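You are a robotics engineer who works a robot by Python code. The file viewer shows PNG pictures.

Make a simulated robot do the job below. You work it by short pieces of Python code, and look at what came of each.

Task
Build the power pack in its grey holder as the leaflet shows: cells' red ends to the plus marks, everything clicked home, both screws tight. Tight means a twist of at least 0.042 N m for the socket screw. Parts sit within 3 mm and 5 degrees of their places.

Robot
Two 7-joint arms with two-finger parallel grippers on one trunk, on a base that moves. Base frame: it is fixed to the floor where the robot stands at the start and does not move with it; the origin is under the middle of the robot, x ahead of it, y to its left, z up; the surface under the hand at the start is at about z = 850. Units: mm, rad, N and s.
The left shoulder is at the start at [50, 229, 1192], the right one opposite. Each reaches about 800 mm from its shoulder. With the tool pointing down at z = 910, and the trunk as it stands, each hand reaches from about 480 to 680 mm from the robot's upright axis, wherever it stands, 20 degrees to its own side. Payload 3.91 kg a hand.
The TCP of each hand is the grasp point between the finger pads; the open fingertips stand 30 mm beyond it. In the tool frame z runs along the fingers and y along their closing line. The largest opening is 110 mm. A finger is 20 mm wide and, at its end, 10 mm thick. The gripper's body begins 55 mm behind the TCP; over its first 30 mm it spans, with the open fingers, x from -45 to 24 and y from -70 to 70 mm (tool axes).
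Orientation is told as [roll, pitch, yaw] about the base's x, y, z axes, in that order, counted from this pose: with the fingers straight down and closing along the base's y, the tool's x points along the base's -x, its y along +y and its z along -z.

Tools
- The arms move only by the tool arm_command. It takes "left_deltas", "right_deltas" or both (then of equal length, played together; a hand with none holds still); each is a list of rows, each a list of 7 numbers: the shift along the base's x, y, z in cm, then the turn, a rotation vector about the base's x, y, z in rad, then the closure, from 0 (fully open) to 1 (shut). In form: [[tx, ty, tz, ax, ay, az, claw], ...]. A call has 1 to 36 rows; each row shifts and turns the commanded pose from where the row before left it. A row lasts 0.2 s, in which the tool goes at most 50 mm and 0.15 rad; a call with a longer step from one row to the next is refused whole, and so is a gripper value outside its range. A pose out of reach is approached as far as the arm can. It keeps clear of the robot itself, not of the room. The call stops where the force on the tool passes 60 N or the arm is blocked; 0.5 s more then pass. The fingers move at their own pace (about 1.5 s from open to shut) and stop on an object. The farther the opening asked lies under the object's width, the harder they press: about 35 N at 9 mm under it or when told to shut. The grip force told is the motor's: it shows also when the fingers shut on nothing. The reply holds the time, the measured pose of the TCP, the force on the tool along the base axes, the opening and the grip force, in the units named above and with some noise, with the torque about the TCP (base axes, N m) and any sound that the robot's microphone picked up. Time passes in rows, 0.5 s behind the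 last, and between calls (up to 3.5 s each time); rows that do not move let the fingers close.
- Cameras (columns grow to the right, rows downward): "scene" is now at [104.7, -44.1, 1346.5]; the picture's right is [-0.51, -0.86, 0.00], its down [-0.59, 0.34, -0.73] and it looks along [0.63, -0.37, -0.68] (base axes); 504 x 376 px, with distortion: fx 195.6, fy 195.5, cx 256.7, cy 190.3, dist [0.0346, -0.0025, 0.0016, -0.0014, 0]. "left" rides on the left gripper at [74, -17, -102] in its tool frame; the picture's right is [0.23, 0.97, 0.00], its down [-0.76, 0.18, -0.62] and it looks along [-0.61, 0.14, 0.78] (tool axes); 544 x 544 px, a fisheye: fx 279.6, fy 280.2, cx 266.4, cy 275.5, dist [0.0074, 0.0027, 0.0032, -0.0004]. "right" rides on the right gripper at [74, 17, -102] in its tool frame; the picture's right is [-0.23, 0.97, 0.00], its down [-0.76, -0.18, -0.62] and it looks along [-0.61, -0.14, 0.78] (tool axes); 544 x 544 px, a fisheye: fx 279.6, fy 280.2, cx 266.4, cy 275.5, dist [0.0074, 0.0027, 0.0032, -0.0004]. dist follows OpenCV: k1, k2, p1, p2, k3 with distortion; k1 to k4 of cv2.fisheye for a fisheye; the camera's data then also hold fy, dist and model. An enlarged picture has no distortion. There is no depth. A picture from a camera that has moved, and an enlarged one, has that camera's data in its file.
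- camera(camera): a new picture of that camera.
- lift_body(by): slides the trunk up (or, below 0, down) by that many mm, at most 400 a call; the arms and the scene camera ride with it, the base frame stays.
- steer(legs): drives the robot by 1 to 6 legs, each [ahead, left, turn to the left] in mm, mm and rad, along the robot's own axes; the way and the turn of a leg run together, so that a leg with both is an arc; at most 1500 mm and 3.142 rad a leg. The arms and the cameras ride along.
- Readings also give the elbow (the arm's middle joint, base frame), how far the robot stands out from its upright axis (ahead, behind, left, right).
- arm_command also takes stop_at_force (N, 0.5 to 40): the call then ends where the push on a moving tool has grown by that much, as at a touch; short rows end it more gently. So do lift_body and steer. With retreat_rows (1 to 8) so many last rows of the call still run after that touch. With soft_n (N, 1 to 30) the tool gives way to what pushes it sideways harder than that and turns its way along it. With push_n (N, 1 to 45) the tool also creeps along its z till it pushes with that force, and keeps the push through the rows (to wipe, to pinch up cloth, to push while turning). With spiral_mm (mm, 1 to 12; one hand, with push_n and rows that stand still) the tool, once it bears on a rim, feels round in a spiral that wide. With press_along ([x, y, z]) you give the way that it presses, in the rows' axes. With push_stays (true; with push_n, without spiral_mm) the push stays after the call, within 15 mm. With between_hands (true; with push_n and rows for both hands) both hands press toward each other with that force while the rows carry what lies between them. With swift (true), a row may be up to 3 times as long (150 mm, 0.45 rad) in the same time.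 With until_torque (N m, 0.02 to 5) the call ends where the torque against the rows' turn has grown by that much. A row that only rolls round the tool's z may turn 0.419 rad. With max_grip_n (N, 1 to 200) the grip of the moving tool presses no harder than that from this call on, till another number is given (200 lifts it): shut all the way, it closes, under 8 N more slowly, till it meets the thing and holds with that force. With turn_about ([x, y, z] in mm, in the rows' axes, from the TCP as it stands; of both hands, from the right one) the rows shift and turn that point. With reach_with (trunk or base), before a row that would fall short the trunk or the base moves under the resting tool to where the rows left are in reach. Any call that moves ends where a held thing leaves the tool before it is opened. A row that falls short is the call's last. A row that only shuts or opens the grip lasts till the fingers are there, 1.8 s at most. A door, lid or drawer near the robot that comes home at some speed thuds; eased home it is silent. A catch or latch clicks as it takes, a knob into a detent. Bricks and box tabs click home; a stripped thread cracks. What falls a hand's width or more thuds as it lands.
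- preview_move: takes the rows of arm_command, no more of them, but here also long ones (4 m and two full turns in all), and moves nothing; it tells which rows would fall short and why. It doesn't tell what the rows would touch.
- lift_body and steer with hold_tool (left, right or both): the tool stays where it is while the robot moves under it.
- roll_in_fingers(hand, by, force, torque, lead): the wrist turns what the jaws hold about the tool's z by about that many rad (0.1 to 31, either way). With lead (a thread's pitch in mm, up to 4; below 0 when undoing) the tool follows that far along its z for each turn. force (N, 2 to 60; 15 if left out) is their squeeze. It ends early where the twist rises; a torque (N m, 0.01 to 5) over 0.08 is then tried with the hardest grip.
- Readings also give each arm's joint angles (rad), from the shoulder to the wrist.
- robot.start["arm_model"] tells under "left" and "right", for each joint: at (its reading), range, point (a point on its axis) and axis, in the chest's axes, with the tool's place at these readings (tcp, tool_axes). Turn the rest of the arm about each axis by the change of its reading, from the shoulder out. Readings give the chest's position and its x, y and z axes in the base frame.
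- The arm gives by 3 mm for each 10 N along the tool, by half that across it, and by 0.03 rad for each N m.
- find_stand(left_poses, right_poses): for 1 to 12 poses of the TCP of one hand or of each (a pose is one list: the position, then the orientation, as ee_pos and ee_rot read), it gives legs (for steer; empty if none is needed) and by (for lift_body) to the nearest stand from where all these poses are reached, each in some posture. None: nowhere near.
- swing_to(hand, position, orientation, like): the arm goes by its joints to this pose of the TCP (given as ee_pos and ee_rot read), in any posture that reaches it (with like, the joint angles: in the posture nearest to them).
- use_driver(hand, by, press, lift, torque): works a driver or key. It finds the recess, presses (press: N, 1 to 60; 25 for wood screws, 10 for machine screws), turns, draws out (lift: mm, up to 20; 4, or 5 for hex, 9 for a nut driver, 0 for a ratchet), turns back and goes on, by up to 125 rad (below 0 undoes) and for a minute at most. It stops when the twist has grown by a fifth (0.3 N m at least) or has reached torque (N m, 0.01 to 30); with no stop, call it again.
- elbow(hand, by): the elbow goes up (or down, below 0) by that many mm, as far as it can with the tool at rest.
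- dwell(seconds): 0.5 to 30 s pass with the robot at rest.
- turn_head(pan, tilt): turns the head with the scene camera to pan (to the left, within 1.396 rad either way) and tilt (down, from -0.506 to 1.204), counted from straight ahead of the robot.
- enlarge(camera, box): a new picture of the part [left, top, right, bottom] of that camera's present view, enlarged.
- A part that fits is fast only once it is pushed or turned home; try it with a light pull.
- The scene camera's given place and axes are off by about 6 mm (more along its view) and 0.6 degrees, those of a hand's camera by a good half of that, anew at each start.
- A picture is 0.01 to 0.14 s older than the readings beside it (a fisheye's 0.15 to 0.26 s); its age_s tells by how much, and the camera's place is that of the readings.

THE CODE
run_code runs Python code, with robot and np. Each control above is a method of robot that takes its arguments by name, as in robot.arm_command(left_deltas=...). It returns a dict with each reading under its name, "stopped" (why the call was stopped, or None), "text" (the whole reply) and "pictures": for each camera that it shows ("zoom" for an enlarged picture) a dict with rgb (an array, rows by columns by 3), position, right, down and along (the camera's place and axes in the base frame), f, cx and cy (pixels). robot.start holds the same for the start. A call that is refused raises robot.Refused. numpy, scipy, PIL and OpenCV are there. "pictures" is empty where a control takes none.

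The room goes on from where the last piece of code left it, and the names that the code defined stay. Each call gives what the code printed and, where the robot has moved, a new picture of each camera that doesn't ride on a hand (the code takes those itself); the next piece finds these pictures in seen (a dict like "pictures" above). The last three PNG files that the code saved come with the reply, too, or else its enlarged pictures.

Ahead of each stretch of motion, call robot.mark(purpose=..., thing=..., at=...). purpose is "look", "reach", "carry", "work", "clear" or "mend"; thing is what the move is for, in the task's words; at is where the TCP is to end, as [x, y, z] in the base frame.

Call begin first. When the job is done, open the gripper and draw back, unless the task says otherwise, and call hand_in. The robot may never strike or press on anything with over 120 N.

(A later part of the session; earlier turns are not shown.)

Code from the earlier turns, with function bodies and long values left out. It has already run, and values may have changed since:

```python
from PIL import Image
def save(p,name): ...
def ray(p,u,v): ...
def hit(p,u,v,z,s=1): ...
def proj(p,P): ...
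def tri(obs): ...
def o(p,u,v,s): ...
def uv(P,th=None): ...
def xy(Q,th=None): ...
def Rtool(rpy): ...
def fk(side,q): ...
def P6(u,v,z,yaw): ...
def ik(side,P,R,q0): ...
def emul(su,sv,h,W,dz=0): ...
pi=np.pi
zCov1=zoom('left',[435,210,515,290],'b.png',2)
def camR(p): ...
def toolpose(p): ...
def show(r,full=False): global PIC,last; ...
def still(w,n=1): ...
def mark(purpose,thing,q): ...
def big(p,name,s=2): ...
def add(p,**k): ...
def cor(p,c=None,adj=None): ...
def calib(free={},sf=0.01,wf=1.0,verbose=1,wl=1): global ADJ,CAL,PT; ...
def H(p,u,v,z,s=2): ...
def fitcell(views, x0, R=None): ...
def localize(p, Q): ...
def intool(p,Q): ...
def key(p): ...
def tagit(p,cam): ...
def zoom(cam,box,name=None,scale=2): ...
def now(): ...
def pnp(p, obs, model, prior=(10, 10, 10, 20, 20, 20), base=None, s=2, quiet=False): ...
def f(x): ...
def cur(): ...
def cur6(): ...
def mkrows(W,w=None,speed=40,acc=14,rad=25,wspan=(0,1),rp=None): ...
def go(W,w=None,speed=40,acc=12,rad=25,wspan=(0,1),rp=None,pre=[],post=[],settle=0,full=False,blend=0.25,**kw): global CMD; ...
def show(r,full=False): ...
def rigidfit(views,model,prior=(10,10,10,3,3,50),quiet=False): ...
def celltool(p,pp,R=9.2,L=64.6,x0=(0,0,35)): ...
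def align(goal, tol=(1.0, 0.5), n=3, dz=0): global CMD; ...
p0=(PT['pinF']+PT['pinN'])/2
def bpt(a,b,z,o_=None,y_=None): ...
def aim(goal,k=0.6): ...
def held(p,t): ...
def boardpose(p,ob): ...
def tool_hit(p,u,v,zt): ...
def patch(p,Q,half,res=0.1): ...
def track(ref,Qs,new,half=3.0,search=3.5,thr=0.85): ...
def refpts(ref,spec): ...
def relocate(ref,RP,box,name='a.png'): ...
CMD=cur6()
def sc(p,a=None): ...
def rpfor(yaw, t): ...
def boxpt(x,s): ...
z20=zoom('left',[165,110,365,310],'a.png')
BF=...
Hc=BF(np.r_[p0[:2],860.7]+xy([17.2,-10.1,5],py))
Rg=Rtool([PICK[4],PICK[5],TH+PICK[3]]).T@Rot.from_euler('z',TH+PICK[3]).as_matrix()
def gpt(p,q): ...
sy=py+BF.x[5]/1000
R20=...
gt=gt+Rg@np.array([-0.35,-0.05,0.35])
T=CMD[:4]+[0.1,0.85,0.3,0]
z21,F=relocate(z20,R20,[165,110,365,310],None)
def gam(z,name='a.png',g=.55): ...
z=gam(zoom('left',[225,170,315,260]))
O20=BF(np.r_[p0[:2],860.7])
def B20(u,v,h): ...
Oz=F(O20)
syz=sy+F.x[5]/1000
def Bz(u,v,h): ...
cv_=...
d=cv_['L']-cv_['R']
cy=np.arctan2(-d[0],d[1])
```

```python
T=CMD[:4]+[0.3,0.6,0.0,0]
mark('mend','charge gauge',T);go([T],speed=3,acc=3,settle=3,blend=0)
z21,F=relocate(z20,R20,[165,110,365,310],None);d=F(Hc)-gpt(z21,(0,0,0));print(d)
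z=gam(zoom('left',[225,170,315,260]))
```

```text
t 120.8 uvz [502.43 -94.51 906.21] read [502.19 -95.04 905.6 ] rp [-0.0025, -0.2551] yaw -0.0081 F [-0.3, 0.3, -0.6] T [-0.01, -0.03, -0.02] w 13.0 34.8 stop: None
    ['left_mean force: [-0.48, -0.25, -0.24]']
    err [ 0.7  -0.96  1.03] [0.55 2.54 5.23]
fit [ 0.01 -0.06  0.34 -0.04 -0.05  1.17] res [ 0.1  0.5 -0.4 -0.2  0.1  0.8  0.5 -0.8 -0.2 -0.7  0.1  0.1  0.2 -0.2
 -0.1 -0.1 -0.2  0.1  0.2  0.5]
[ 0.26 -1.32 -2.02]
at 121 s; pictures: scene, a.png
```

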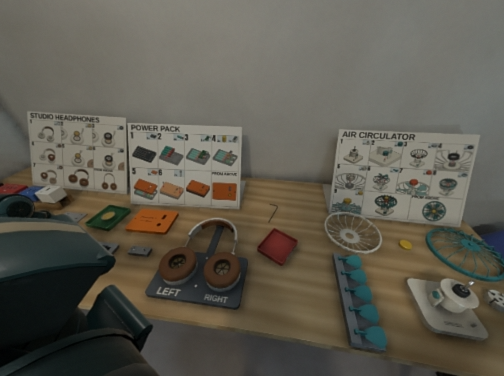

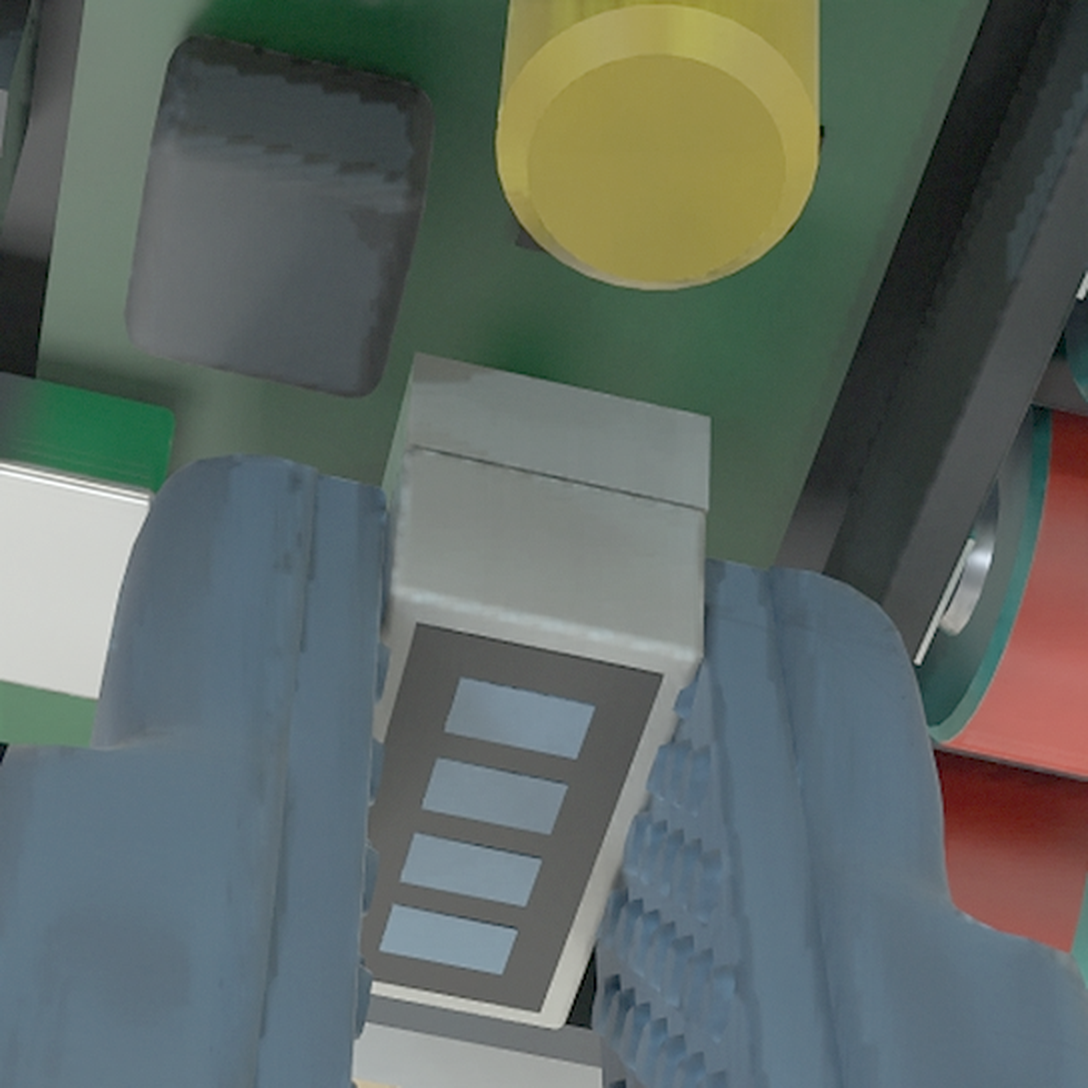

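```python
T=CMD[:4]+[0.3,-1.15,-0.8,0]
mark('carry','charge gauge',T);go([T],speed=3,acc=3,settle=3,blend=0)
z21,F=relocate(z20,R20,[165,110,365,310],None);d=F(Hc)-gpt(z21,(0,0,0));print(d)
if np.linalg.norm(d[:2]+[.2,.1])<0.8:
    T=CMD[:4]+[0,0,-9,0]
    mark('work','charge gauge',T);go([T],speed=1.5,acc=1.5,stop_at_force=7)
    z21,F=relocate(z20,R20,[165,110,365,310],None);d=F(Hc)-gpt(z21,(0,0,0));print(d)
z=gam(zoom('left',[225,170,315,260]))
```

```text
t 121.7 uvz [502.3  -95.41 904.23] read [502.29 -96.3  904.5 ] rp [-0.0033, -0.2564] yaw -0.0056 F [0.3, 0.8, 0.9] T [0.04, -0.01, -0.03] w 13.0 35.2 stop: None
    ['left_mean force: [-0.22, 0.02, 0.18]']
    err [ 0.27 -0.7  -0.16] [3.14 1.73 3.91]
fit [-0.24 -0.07 -0.82 -0.11 -0.13  3.85] res [-0.   0.1 -0.9  0.1 -0.3  0.5  0.5 -0.3 -0.2 -0.7 -0.   0.2  0.4 -0.2
  0.3  0.4 -0.1  0.   0.3 -0.2]
[ 0.04 -0.33 -1.21]
t 123.9 uvz [503.31 -95.83 900.49] read [501.77 -95.33 900.6 ] rp [-0.0002, -0.2575] yaw -0.0071 F [-0.2, -0.2, 3.4] T [0.06, -0.01, 0.0] w 12.9 35.2 stop: stopped in row 7 (left hand): the force on the tool changed by as much as was asked
    ['heard: snap']
fit [ 1.41 -0.21  0.32 -0.17 -0.09  6.58] res [ 0.4  0.3 -0.7 -0.4 -0.1  0.5 -0.1 -0.1  0.3 -0.7  0.2  0.1  0.1 -0.2
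  0.   0.   0.1  0.6 -0.2 -0.2]
[ 0.59 -0.07  3.66]
at 124 s; pictures: scene, a.png
```

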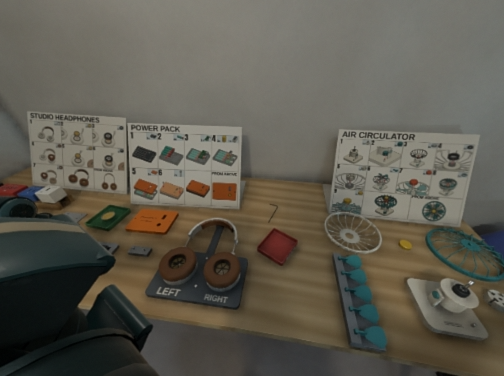

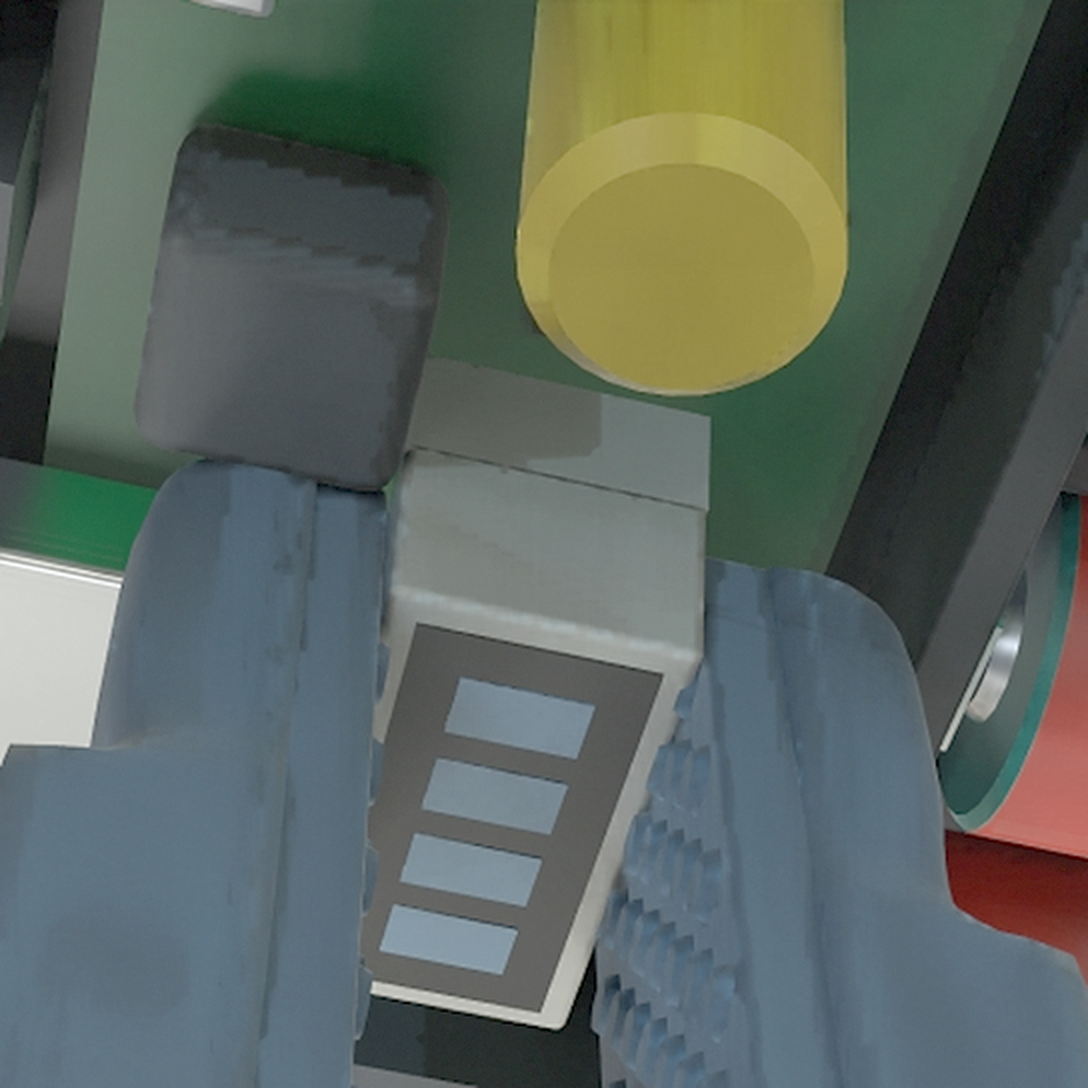

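```python
T=CMD[:4]+[0,0,3.0,0]
mark('work','charge gauge',T);go([T],speed=1.5,acc=1.5,settle=3,blend=0)
z21,F=relocate(z20,R20,[165,110,365,310]);d=F(Hc)-gpt(z21,(0,0,0));print(d)
```

```text
t 125.1 uvz [502.98 -94.99 902.01] read [501.92 -96.46 902.8 ] rp [-0.0073, -0.2568] yaw -0.0055 F [-0.2, 0.2, -2.1] T [-0.13, 0.04, -0.02] w 12.9 35.3 stop: None
    ['left_mean force: [-0.52, 0.13, -2.63]']
    err [ 0.95 -0.29 -1.49] [ 3.17 -2.25  3.48]
fit [ 1.07  0.44  2.11 -0.42 -0.32 10.78] res [-0.  -0.  -1.4 -0.1 -1.7  0.6  0.1 -0.5  0.3 -1.1  0.4 -0.2  1.5 -0.2
  0.8  0.2 -0.1  1.6]
[0.52 0.12 3.94]
at 125 s; pictures: scene, a.png
```

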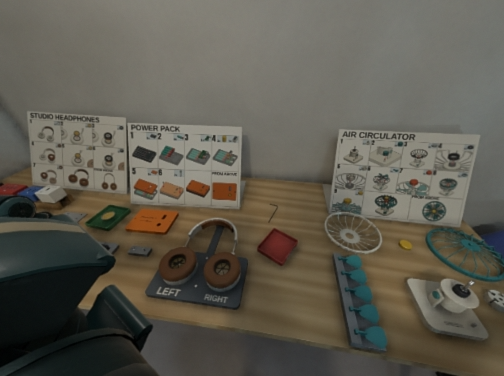

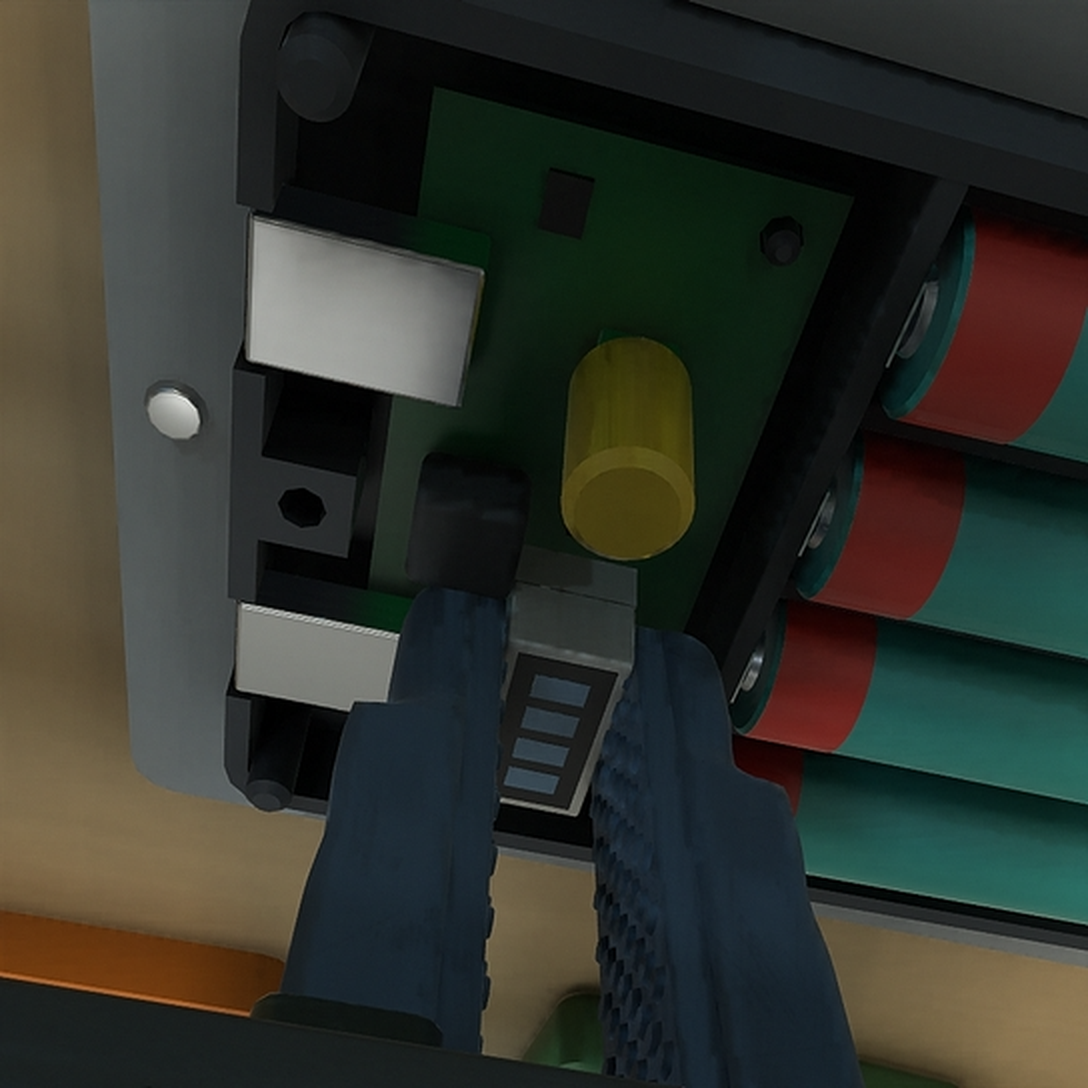

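```python
mark('clear','charge gauge',[CMD[0],CMD[1],901])
go([CMD[:4]+[0,0,-2.4,0]],post=still(17),blend=0)
CMD[:2]+=[.4,-.5]
CC=(cv_['L']+cv_['R'])/2;T=(CC[0],CC[1]+3,903,cy-pi/2)
W=[(CMD[0],CMD[1],950,CMD[3]),(T[0]-15,T[1]+5,950,T[3]+.05),T]
print(robot.preview_move(left_deltas=mkrows(W,rad=25,rp=(0,0))[0])['text'])
mark('reach','cover',T);go(W,w=110,wspan=(.22,1),rad=25,settle=3,rp=(0,-0.003),full=True)
z22=zoom('left',[120,30,440,350],'a.png');big(PIC,'b.png')
```

```text
t 125.8 uvz [502.47 -95.28 900.08] read [502.58 -94.44 901.4 ] rp [-0.0075, -0.2545] yaw -0.0057 F [-0.7, -0.5, -0.7] T [-0.01, 0.01, 0.01] w 17.2 0.1 stop: None
    err [ 0.44 -0.58 -1.01] [ 2.94 -2.45  5.79]
every row is in reach
t 129.8 uvz [ 661.49 -191.24  901.44] read [ 661.01 -191.04  900.6 ] rp [-0.0015, -0.0036] yaw -1.568 F [0.5, 0.5, -0.3] T [0.0, 0.01, 0.0] w 110.2 0.1 stop: None
    ['left_mean force: [-0.26, 0.1, -0.25]', "left joints allow a turn about the tool's z of: [1.571, -4.363]"]
    q [1.361, 1.648, -1.714, 1.403, 1.651, -1.225, -1.367] elbow [ 381.02 -152.5  1191.3 ] chest [-149.9, -606.6, 1193.0]
    err [ 0.2   0.19 -1.56] [-5.45 -1.47 -0.6 ]
at 130 s; pictures: scene, a.png, b.png
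```

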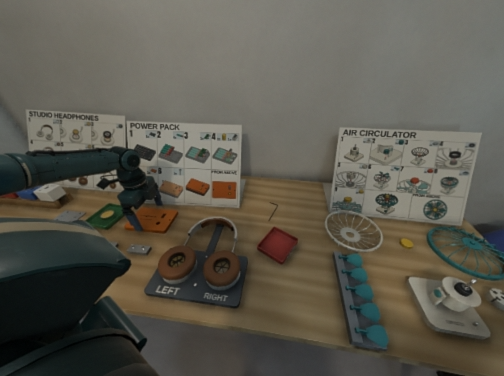

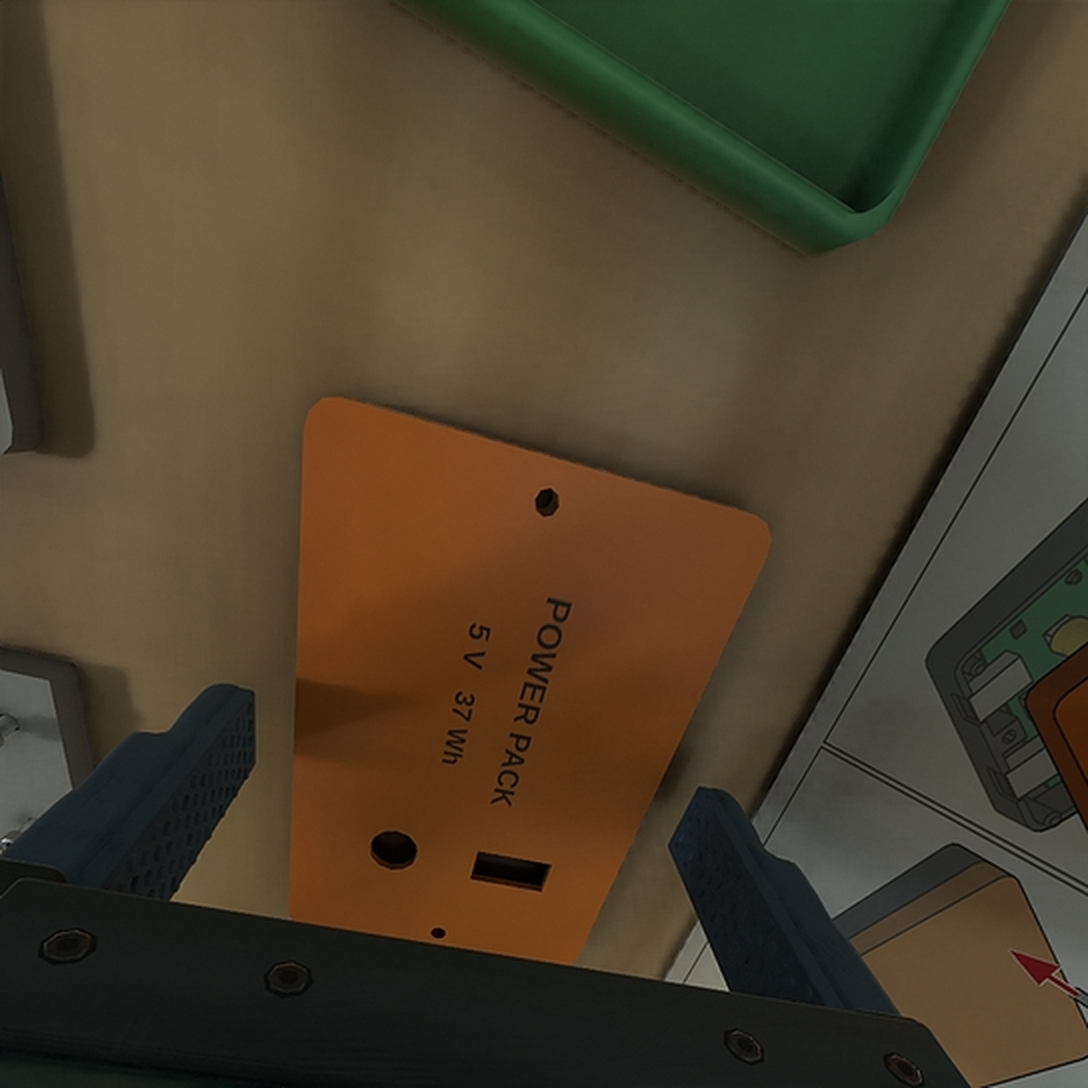

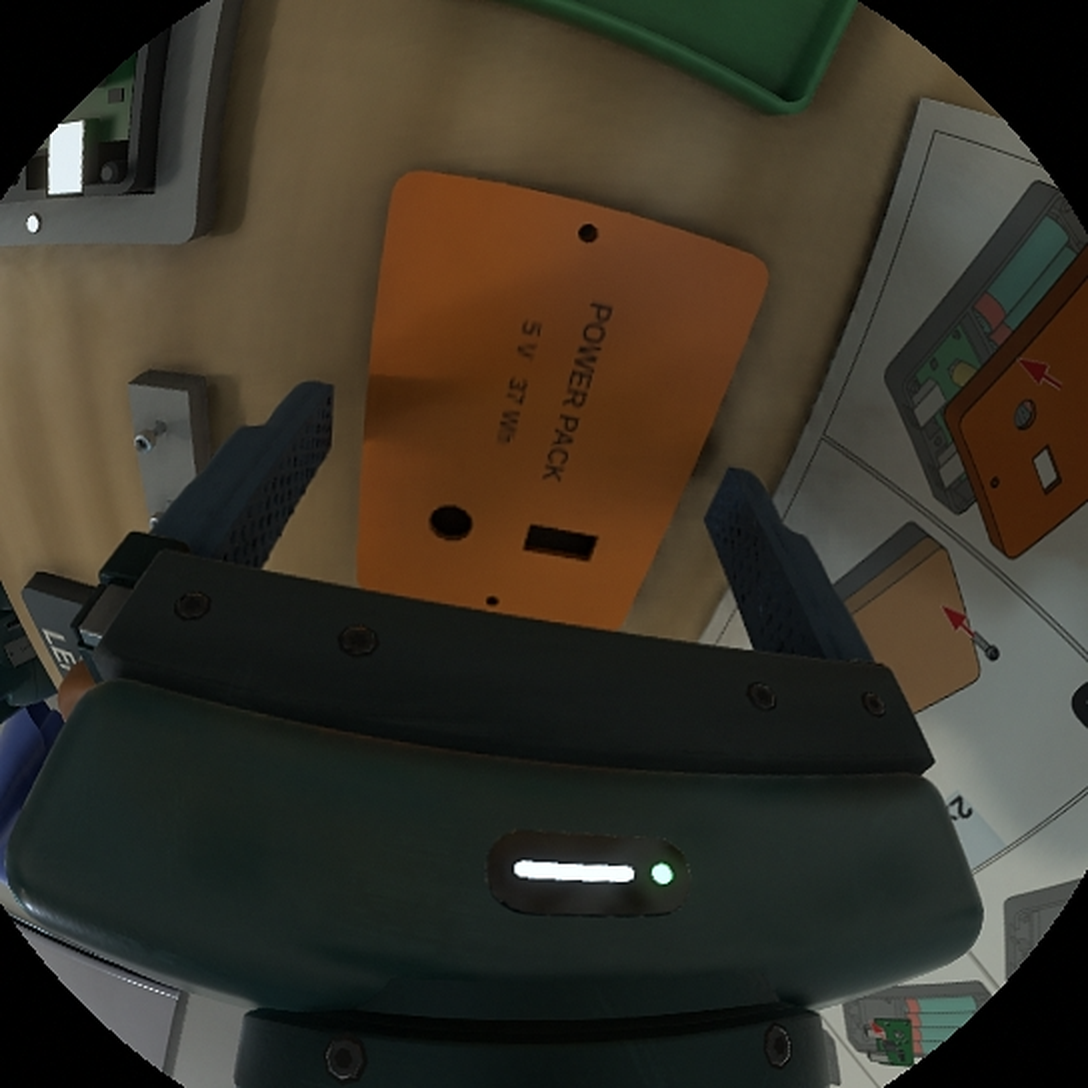

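```python
for zz in (860,861,862,863):
    L_=H(z22,546,502,zz);R_=H(z22,438,933,zz);d=L_-R_;cy=np.arctan2(-d[0],d[1]);CC=(L_+R_)/2
    print(zz,np.linalg.norm(d),CC,cy,[uv(H(z22,*x,zz)-CC,cy)[:2] for x in [(302,480),(291,850),(752,592),(600,912),(550,456)]])
X,e=tri([o(cor(z22),546,502,2),o(cor(zCov1),804,529,2)]);print(uv(X),e)
print(H(zCov1,79,760,850),H(zCov1,108,793,861),H(zCov1,108,793,862),H(zCov1,108,793,863))
```

```text
860 127.10383188552058 [ 662.13 -195.49  860.  ] 0.006324115082857512 [array([-49.76,  56.17]), array([-49.53, -39.28]), array([50.52, 57.28]), array([ 50.29, -42.34]), array([-1.47, 71.23])]
861 126.23093477810463 [ 662.02 -194.97  861.  ] 0.006324115082857484 [array([-49.41,  55.79]), array([-49.19, -39.01]), array([50.17, 56.89]), array([ 49.95, -42.05]), array([-1.46, 70.74])]
862 125.35803767068884 [ 661.9  -194.45  862.  ] 0.0063241150828574465 [array([-49.07,  55.4 ]), array([-48.85, -38.74]), array([49.83, 56.49]), array([ 49.6 , -41.76]), array([-1.45, 70.25])]
863 124.48514056327298 [ 661.78 -193.93  863.  ] 0.006324115082857414 [array([-48.73,  55.01]), array([-48.51, -38.47]), array([49.48, 56.1 ]), array([ 49.26, -41.47]), array([-1.44, 69.76])]
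[ 661.33 -131.67  861.65] [0.25, 0.25]
[ 704.62 -264.27  850.  ] [ 706.59 -263.17  861.  ] [ 705.6  -263.92  862.  ] [ 704.61 -264.67  863.  ]
at 130 s; pictures: none, as the robot has not moved
```

```python
a=cur6();T=CMD[:4]+(np.array([662.1,-193,883.2,0.0063-pi/2])-a[:4])
mark('reach','cover',T);go([T],speed=8,acc=6,post=still(0),blend=0)
z23=zoom('left',[120,30,440,350],'a.png');PICK=cur6()
T=(500,-100,940,-0.006-pi/2)
mark('carry','cover',T);go([(CMD[0],CMD[1],940,CMD[3]),T],rad=25,settle=3,full=True)
z24=zoom('left',[160,0,420,200],'b.png');big(PIC,'c.png')
```

```text
t 131.8 uvz [ 662.25 -191.82  884.02] read [ 662.51 -193.01  883.9 ] rp [-0.0016, -0.0034] yaw -1.5564 F [-0.2, 0.1, -0.9] T [-0.05, -0.01, 0.01] w 97.3 34.2 stop: None
    err [ 0.3   1.33 -0.35] [ 4.04 -1.24 -0.22]
t 134.3 uvz [500.64 -99.96 938.24] read [ 499.6  -100.93  938.4 ] rp [-0.0036, -0.0027] yaw -1.5754 F [0.2, 0.4, -0.8] T [0.02, -0.01, 0.02] w 97.3 34.6 stop: None
    ['left_mean force: [-0.03, -0.01, -0.45]', "left joints allow a turn about the tool's z of: [1.396, -4.538]"]
    q [1.456, 2.204, -1.751, 1.737, 1.597, -1.293, -1.595] elbow [ 212.23 -123.74 1212.4 ] chest [-149.9, -607.0, 1196.0]
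    err [ 0.64  0.04 -1.76] [ 1.35 -3.18  0.4 ]
at 134 s; pictures: scene, a.png, b.png, c.png
```

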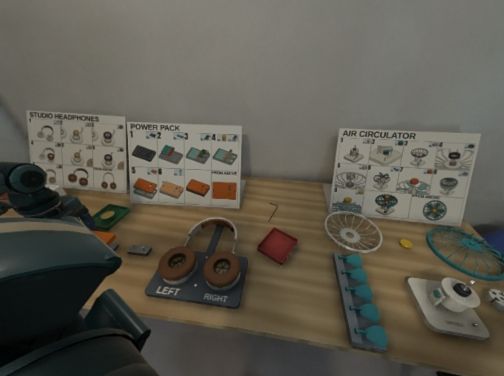

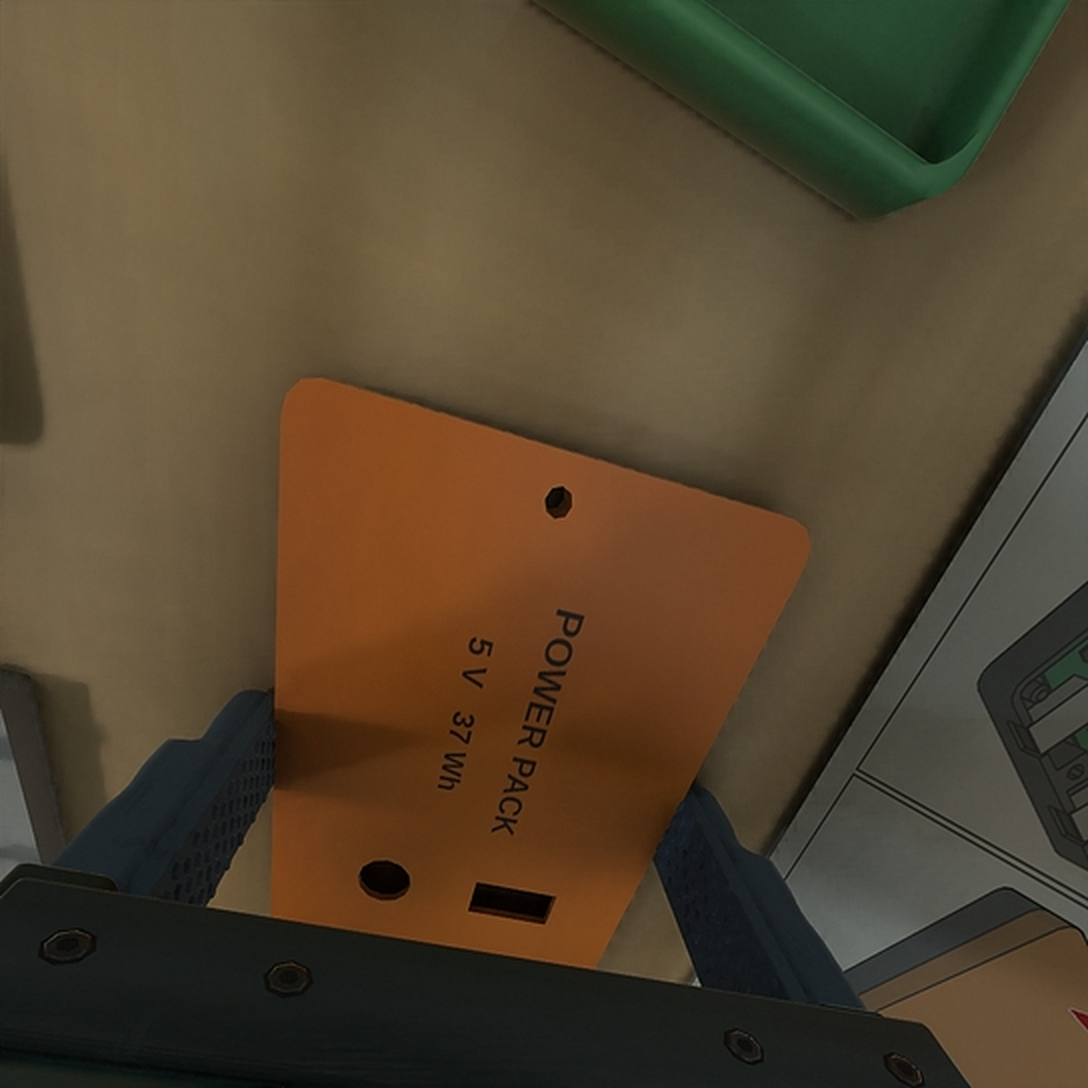

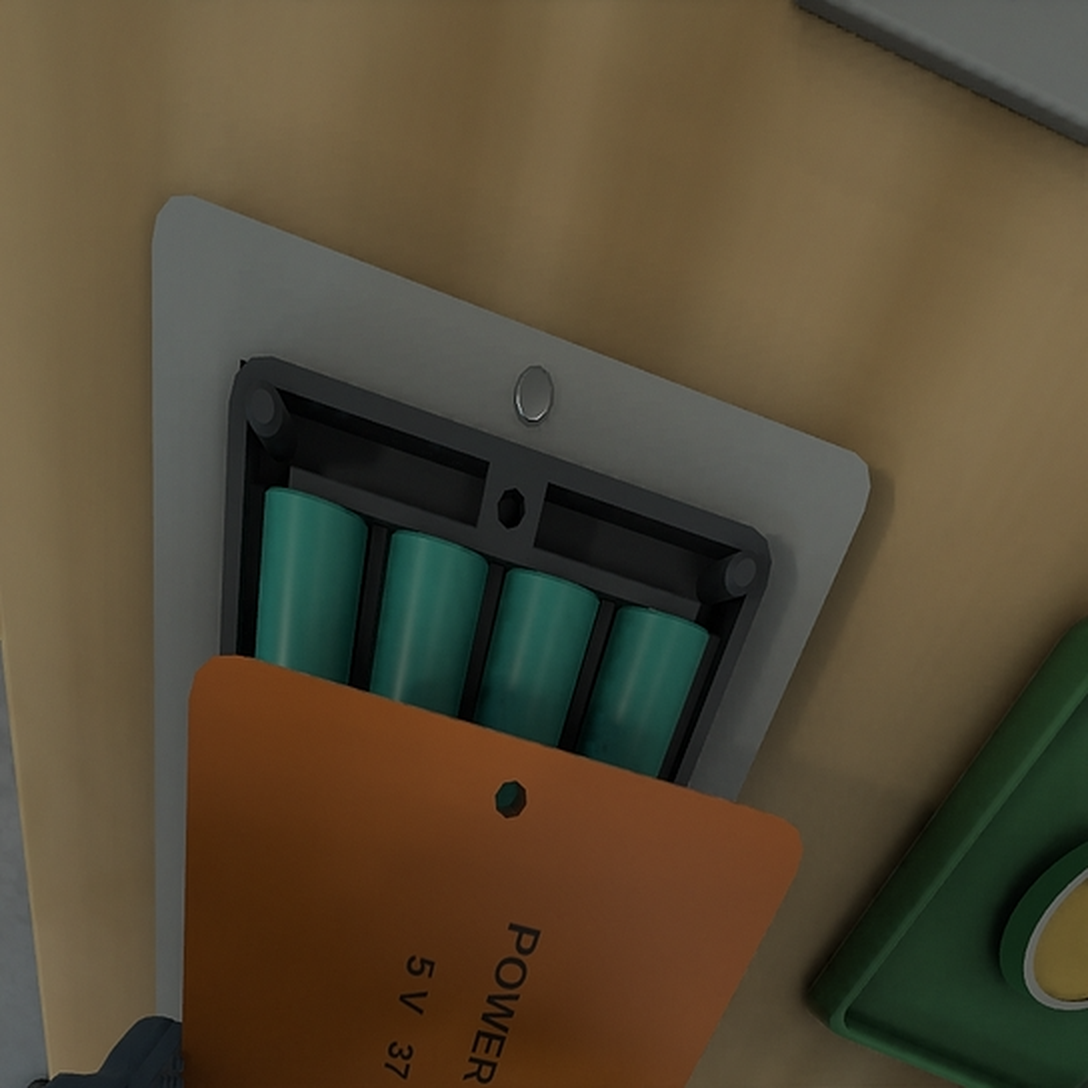

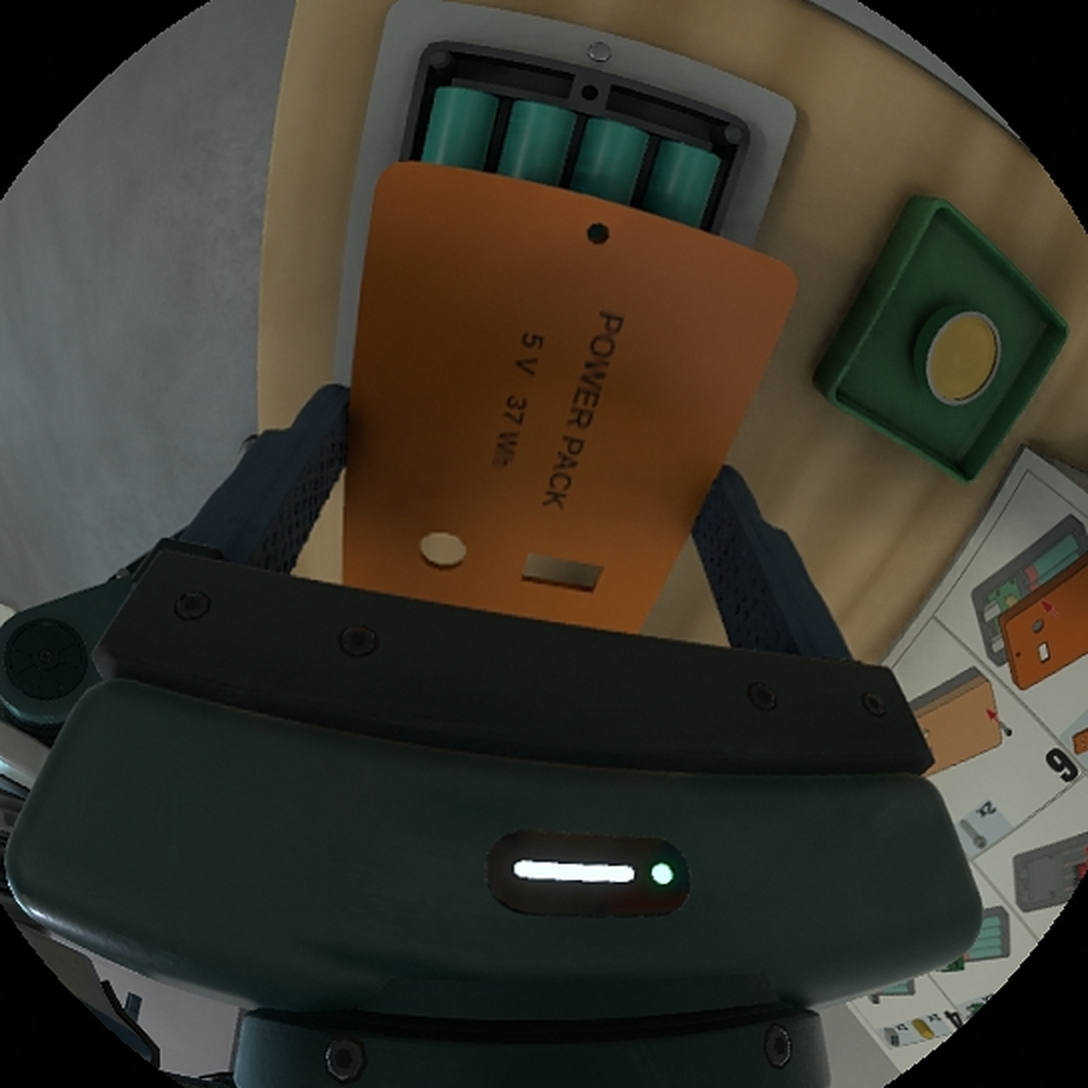

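```python
zz=862;L_=H(z22,546,502,zz);R_=H(z22,438,933,zz);d=L_-R_;cy=np.arctan2(-d[0],d[1]);CC=(L_+R_)/2
c22=dict(L=(546,502),bt=(394,850),w1=(477,851),w2=(551,862),w3=(541,892),w4=(471,881))
CM={n:H(z22,*x,zz) for n,x in c22.items()};CM['R']=R_
Fc=rigidfit([(z23,dict(L=(559,502),bt=(384,880),w1=(474,882),w2=(557,894),w3=(546,924),w4=(468,912)))],CM,prior=(5,5,2,1,1,20))
P,R=toolpose(z23);tL=R.T@(xy(Fc(L_))-P);tR=R.T@(xy(Fc(R_))-P);print(tL,tR,tool_hit(z24,511,799,tL[2]))
BF=rigidfit([(z24,dict(postLn=(262,407),postLf=(740,573),holeL=(511,508)))],PT,prior=(5,5,2,1,1,20))
HL,HR=BF(PT['holeL']),BF(PT['holeR']);print(HL,HR)
def coverr(p,F=lambda x:x):
    l,r_=held(p,tL),held(p,tR);a,b=F(HL),F(HR);d=(a+b-l-r_)/2
    dy=np.arctan2(-(a-b)[0],(a-b)[1])-np.arctan2(-(l-r_)[0],(l-r_)[1]);print('cover',d+[0,0,12.3],round(dy,4),'level',round(l[2]-r_[2],2));return np.r_[d+[0,0,12.3],dy]
e=coverr(z24);zh_=HL[2]-8.6
R24=refpts(z24,[(533,394,zh_+1),(168,205,zh_),(864,462,zh_)])
T=CMD[:4]+e+[0,0,10,0]
mark('carry','cover',T);go([T+[0,0,22,0],T],speed=20,acc=7,rad=12,settle=3,blend=0,rp=CMD[4:]+.7*(PICK[4:]-cur6()[4:]))
z25,F=relocate(z24,R24,[160,0,420,200]);e=coverr(z25,F);zoom('left',[160,120,400,330],'b.png')
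```

```text
fit [ 0.29  1.42 -0.28  0.05  0.04 -0.56] res [-0.1 -0.3  0.8 -0.3  1.4 -0.4 -1.3 -0.1 -1.8  0.9  0.4  0.8]
[61.54  0.51 22.09] [-63.81  -0.58  22.52] [61.48  0.53 22.09]
fit [ 0.45 -0.05 -0.7  -0.02 -0.01  3.1 ] res [-0.3  0.2 -0.2  0.3  0.5 -0.5]
[494.62  -0.66 868.24] [ 493.97 -126.18  867.7 ]
cover [ -6.23  37.74 -35.67] 0.0082 level 0.08
t 136.0 uvz [493.8  -62.93 913.47] read [493.95 -62.78 913.7 ] rp [-0.0044, -0.0047] yaw -1.5672 F [0.4, -0.7, -0.1] T [0.01, 0.0, -0.02] w 97.3 35.1 stop: None
    ['left_mean force: [-0.04, 0.0, -0.73]']
    err [-0.14 -0.68 -0.42] [ 1.04 -4.57 -1.18]
fit [-0.84 -1.29 -0.11  0.    0.    0.  ] res [-0.  -0.   0.1  0. ]
cover [ -0.21  -0.54 -11.  ] -0.0 level -0.16
at 136 s; pictures: scene, a.png, b.png
```

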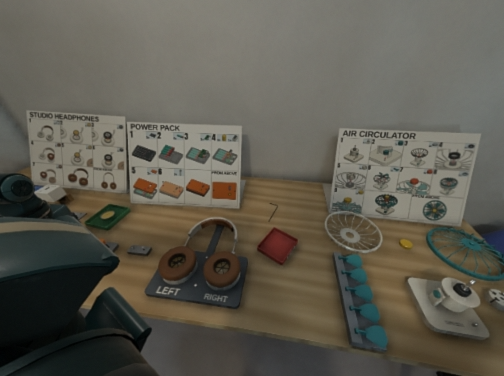

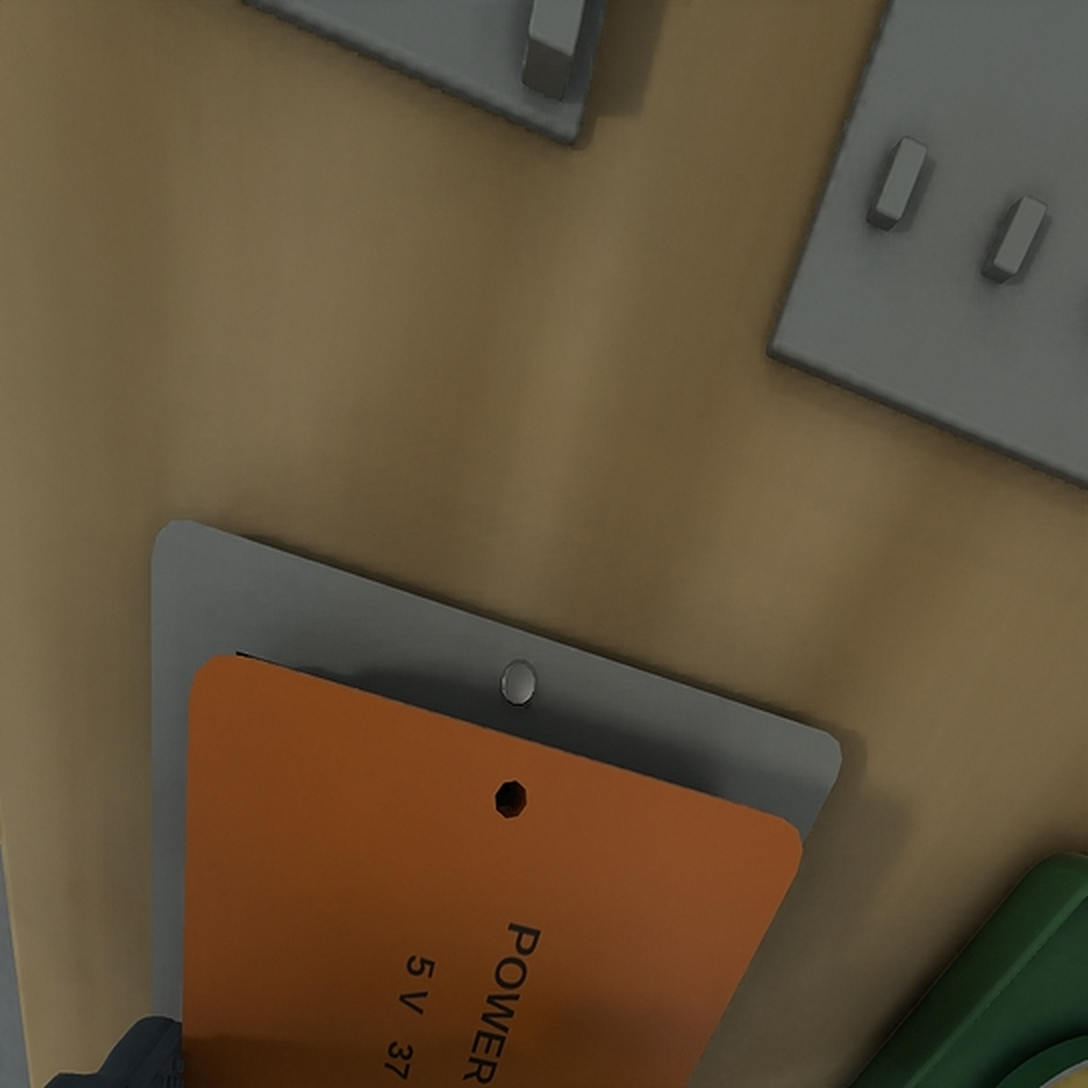

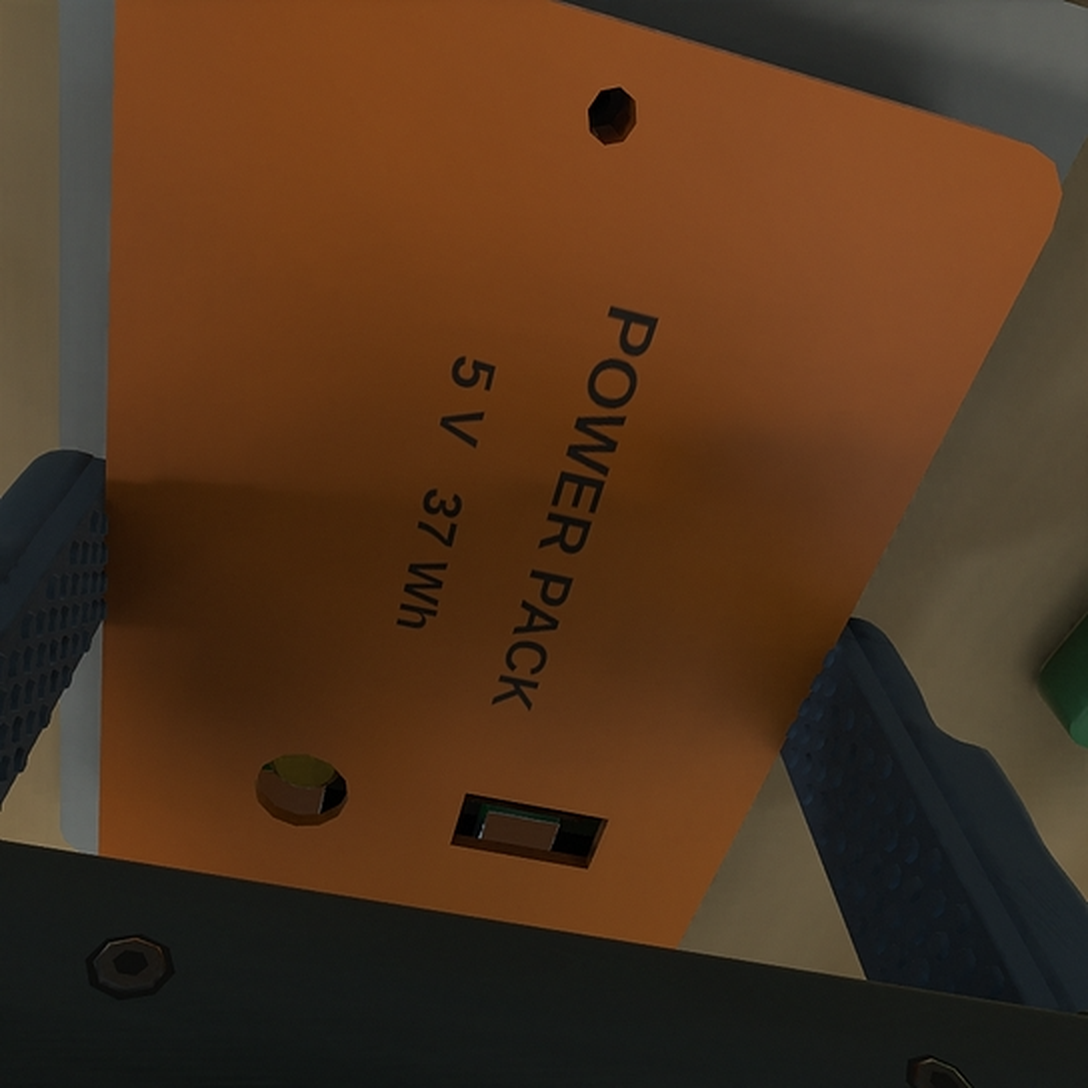

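```python
R25=refpts(z25,[(518,683,zh_+1),(165,527,zh_),(835,740,zh_)]);F25=F
T=CMD[:4]+[e[0],e[1],-14,0]
mark('work','cover',T+[0,0,3,0]);go([T+[0,0,12,0],T],speed=2.5,acc=2.5,rad=1,stop_at_force=5)
z26,F=relocate(z25,R25,[160,0,420,200]);e=coverr(z26,lambda x:F(F25(x)));zoom('left',[160,120,400,330],'b.png')
```

```text
t 138.0 uvz [494.   -62.72 903.7 ] read [493.01 -61.12 903.4 ] rp [-0.0033, -0.0061] yaw -1.5669 F [-0.7, 0.1, 0.6] T [0.03, -0.09, 0.02] w 97.3 34.1 stop: stopped in row 6 (left hand): the force on the tool changed by as much as was asked
fit [ 0.15  0.68  0.46  0.01 -0.01  0.7 ] res [ 0.2 -0.7  0.   0.3 -0.2  0.3]
cover [-0.23 -0.04 -0.77] 0.0003 level -0.34
at 138 s; pictures: scene, a.png, b.png
```

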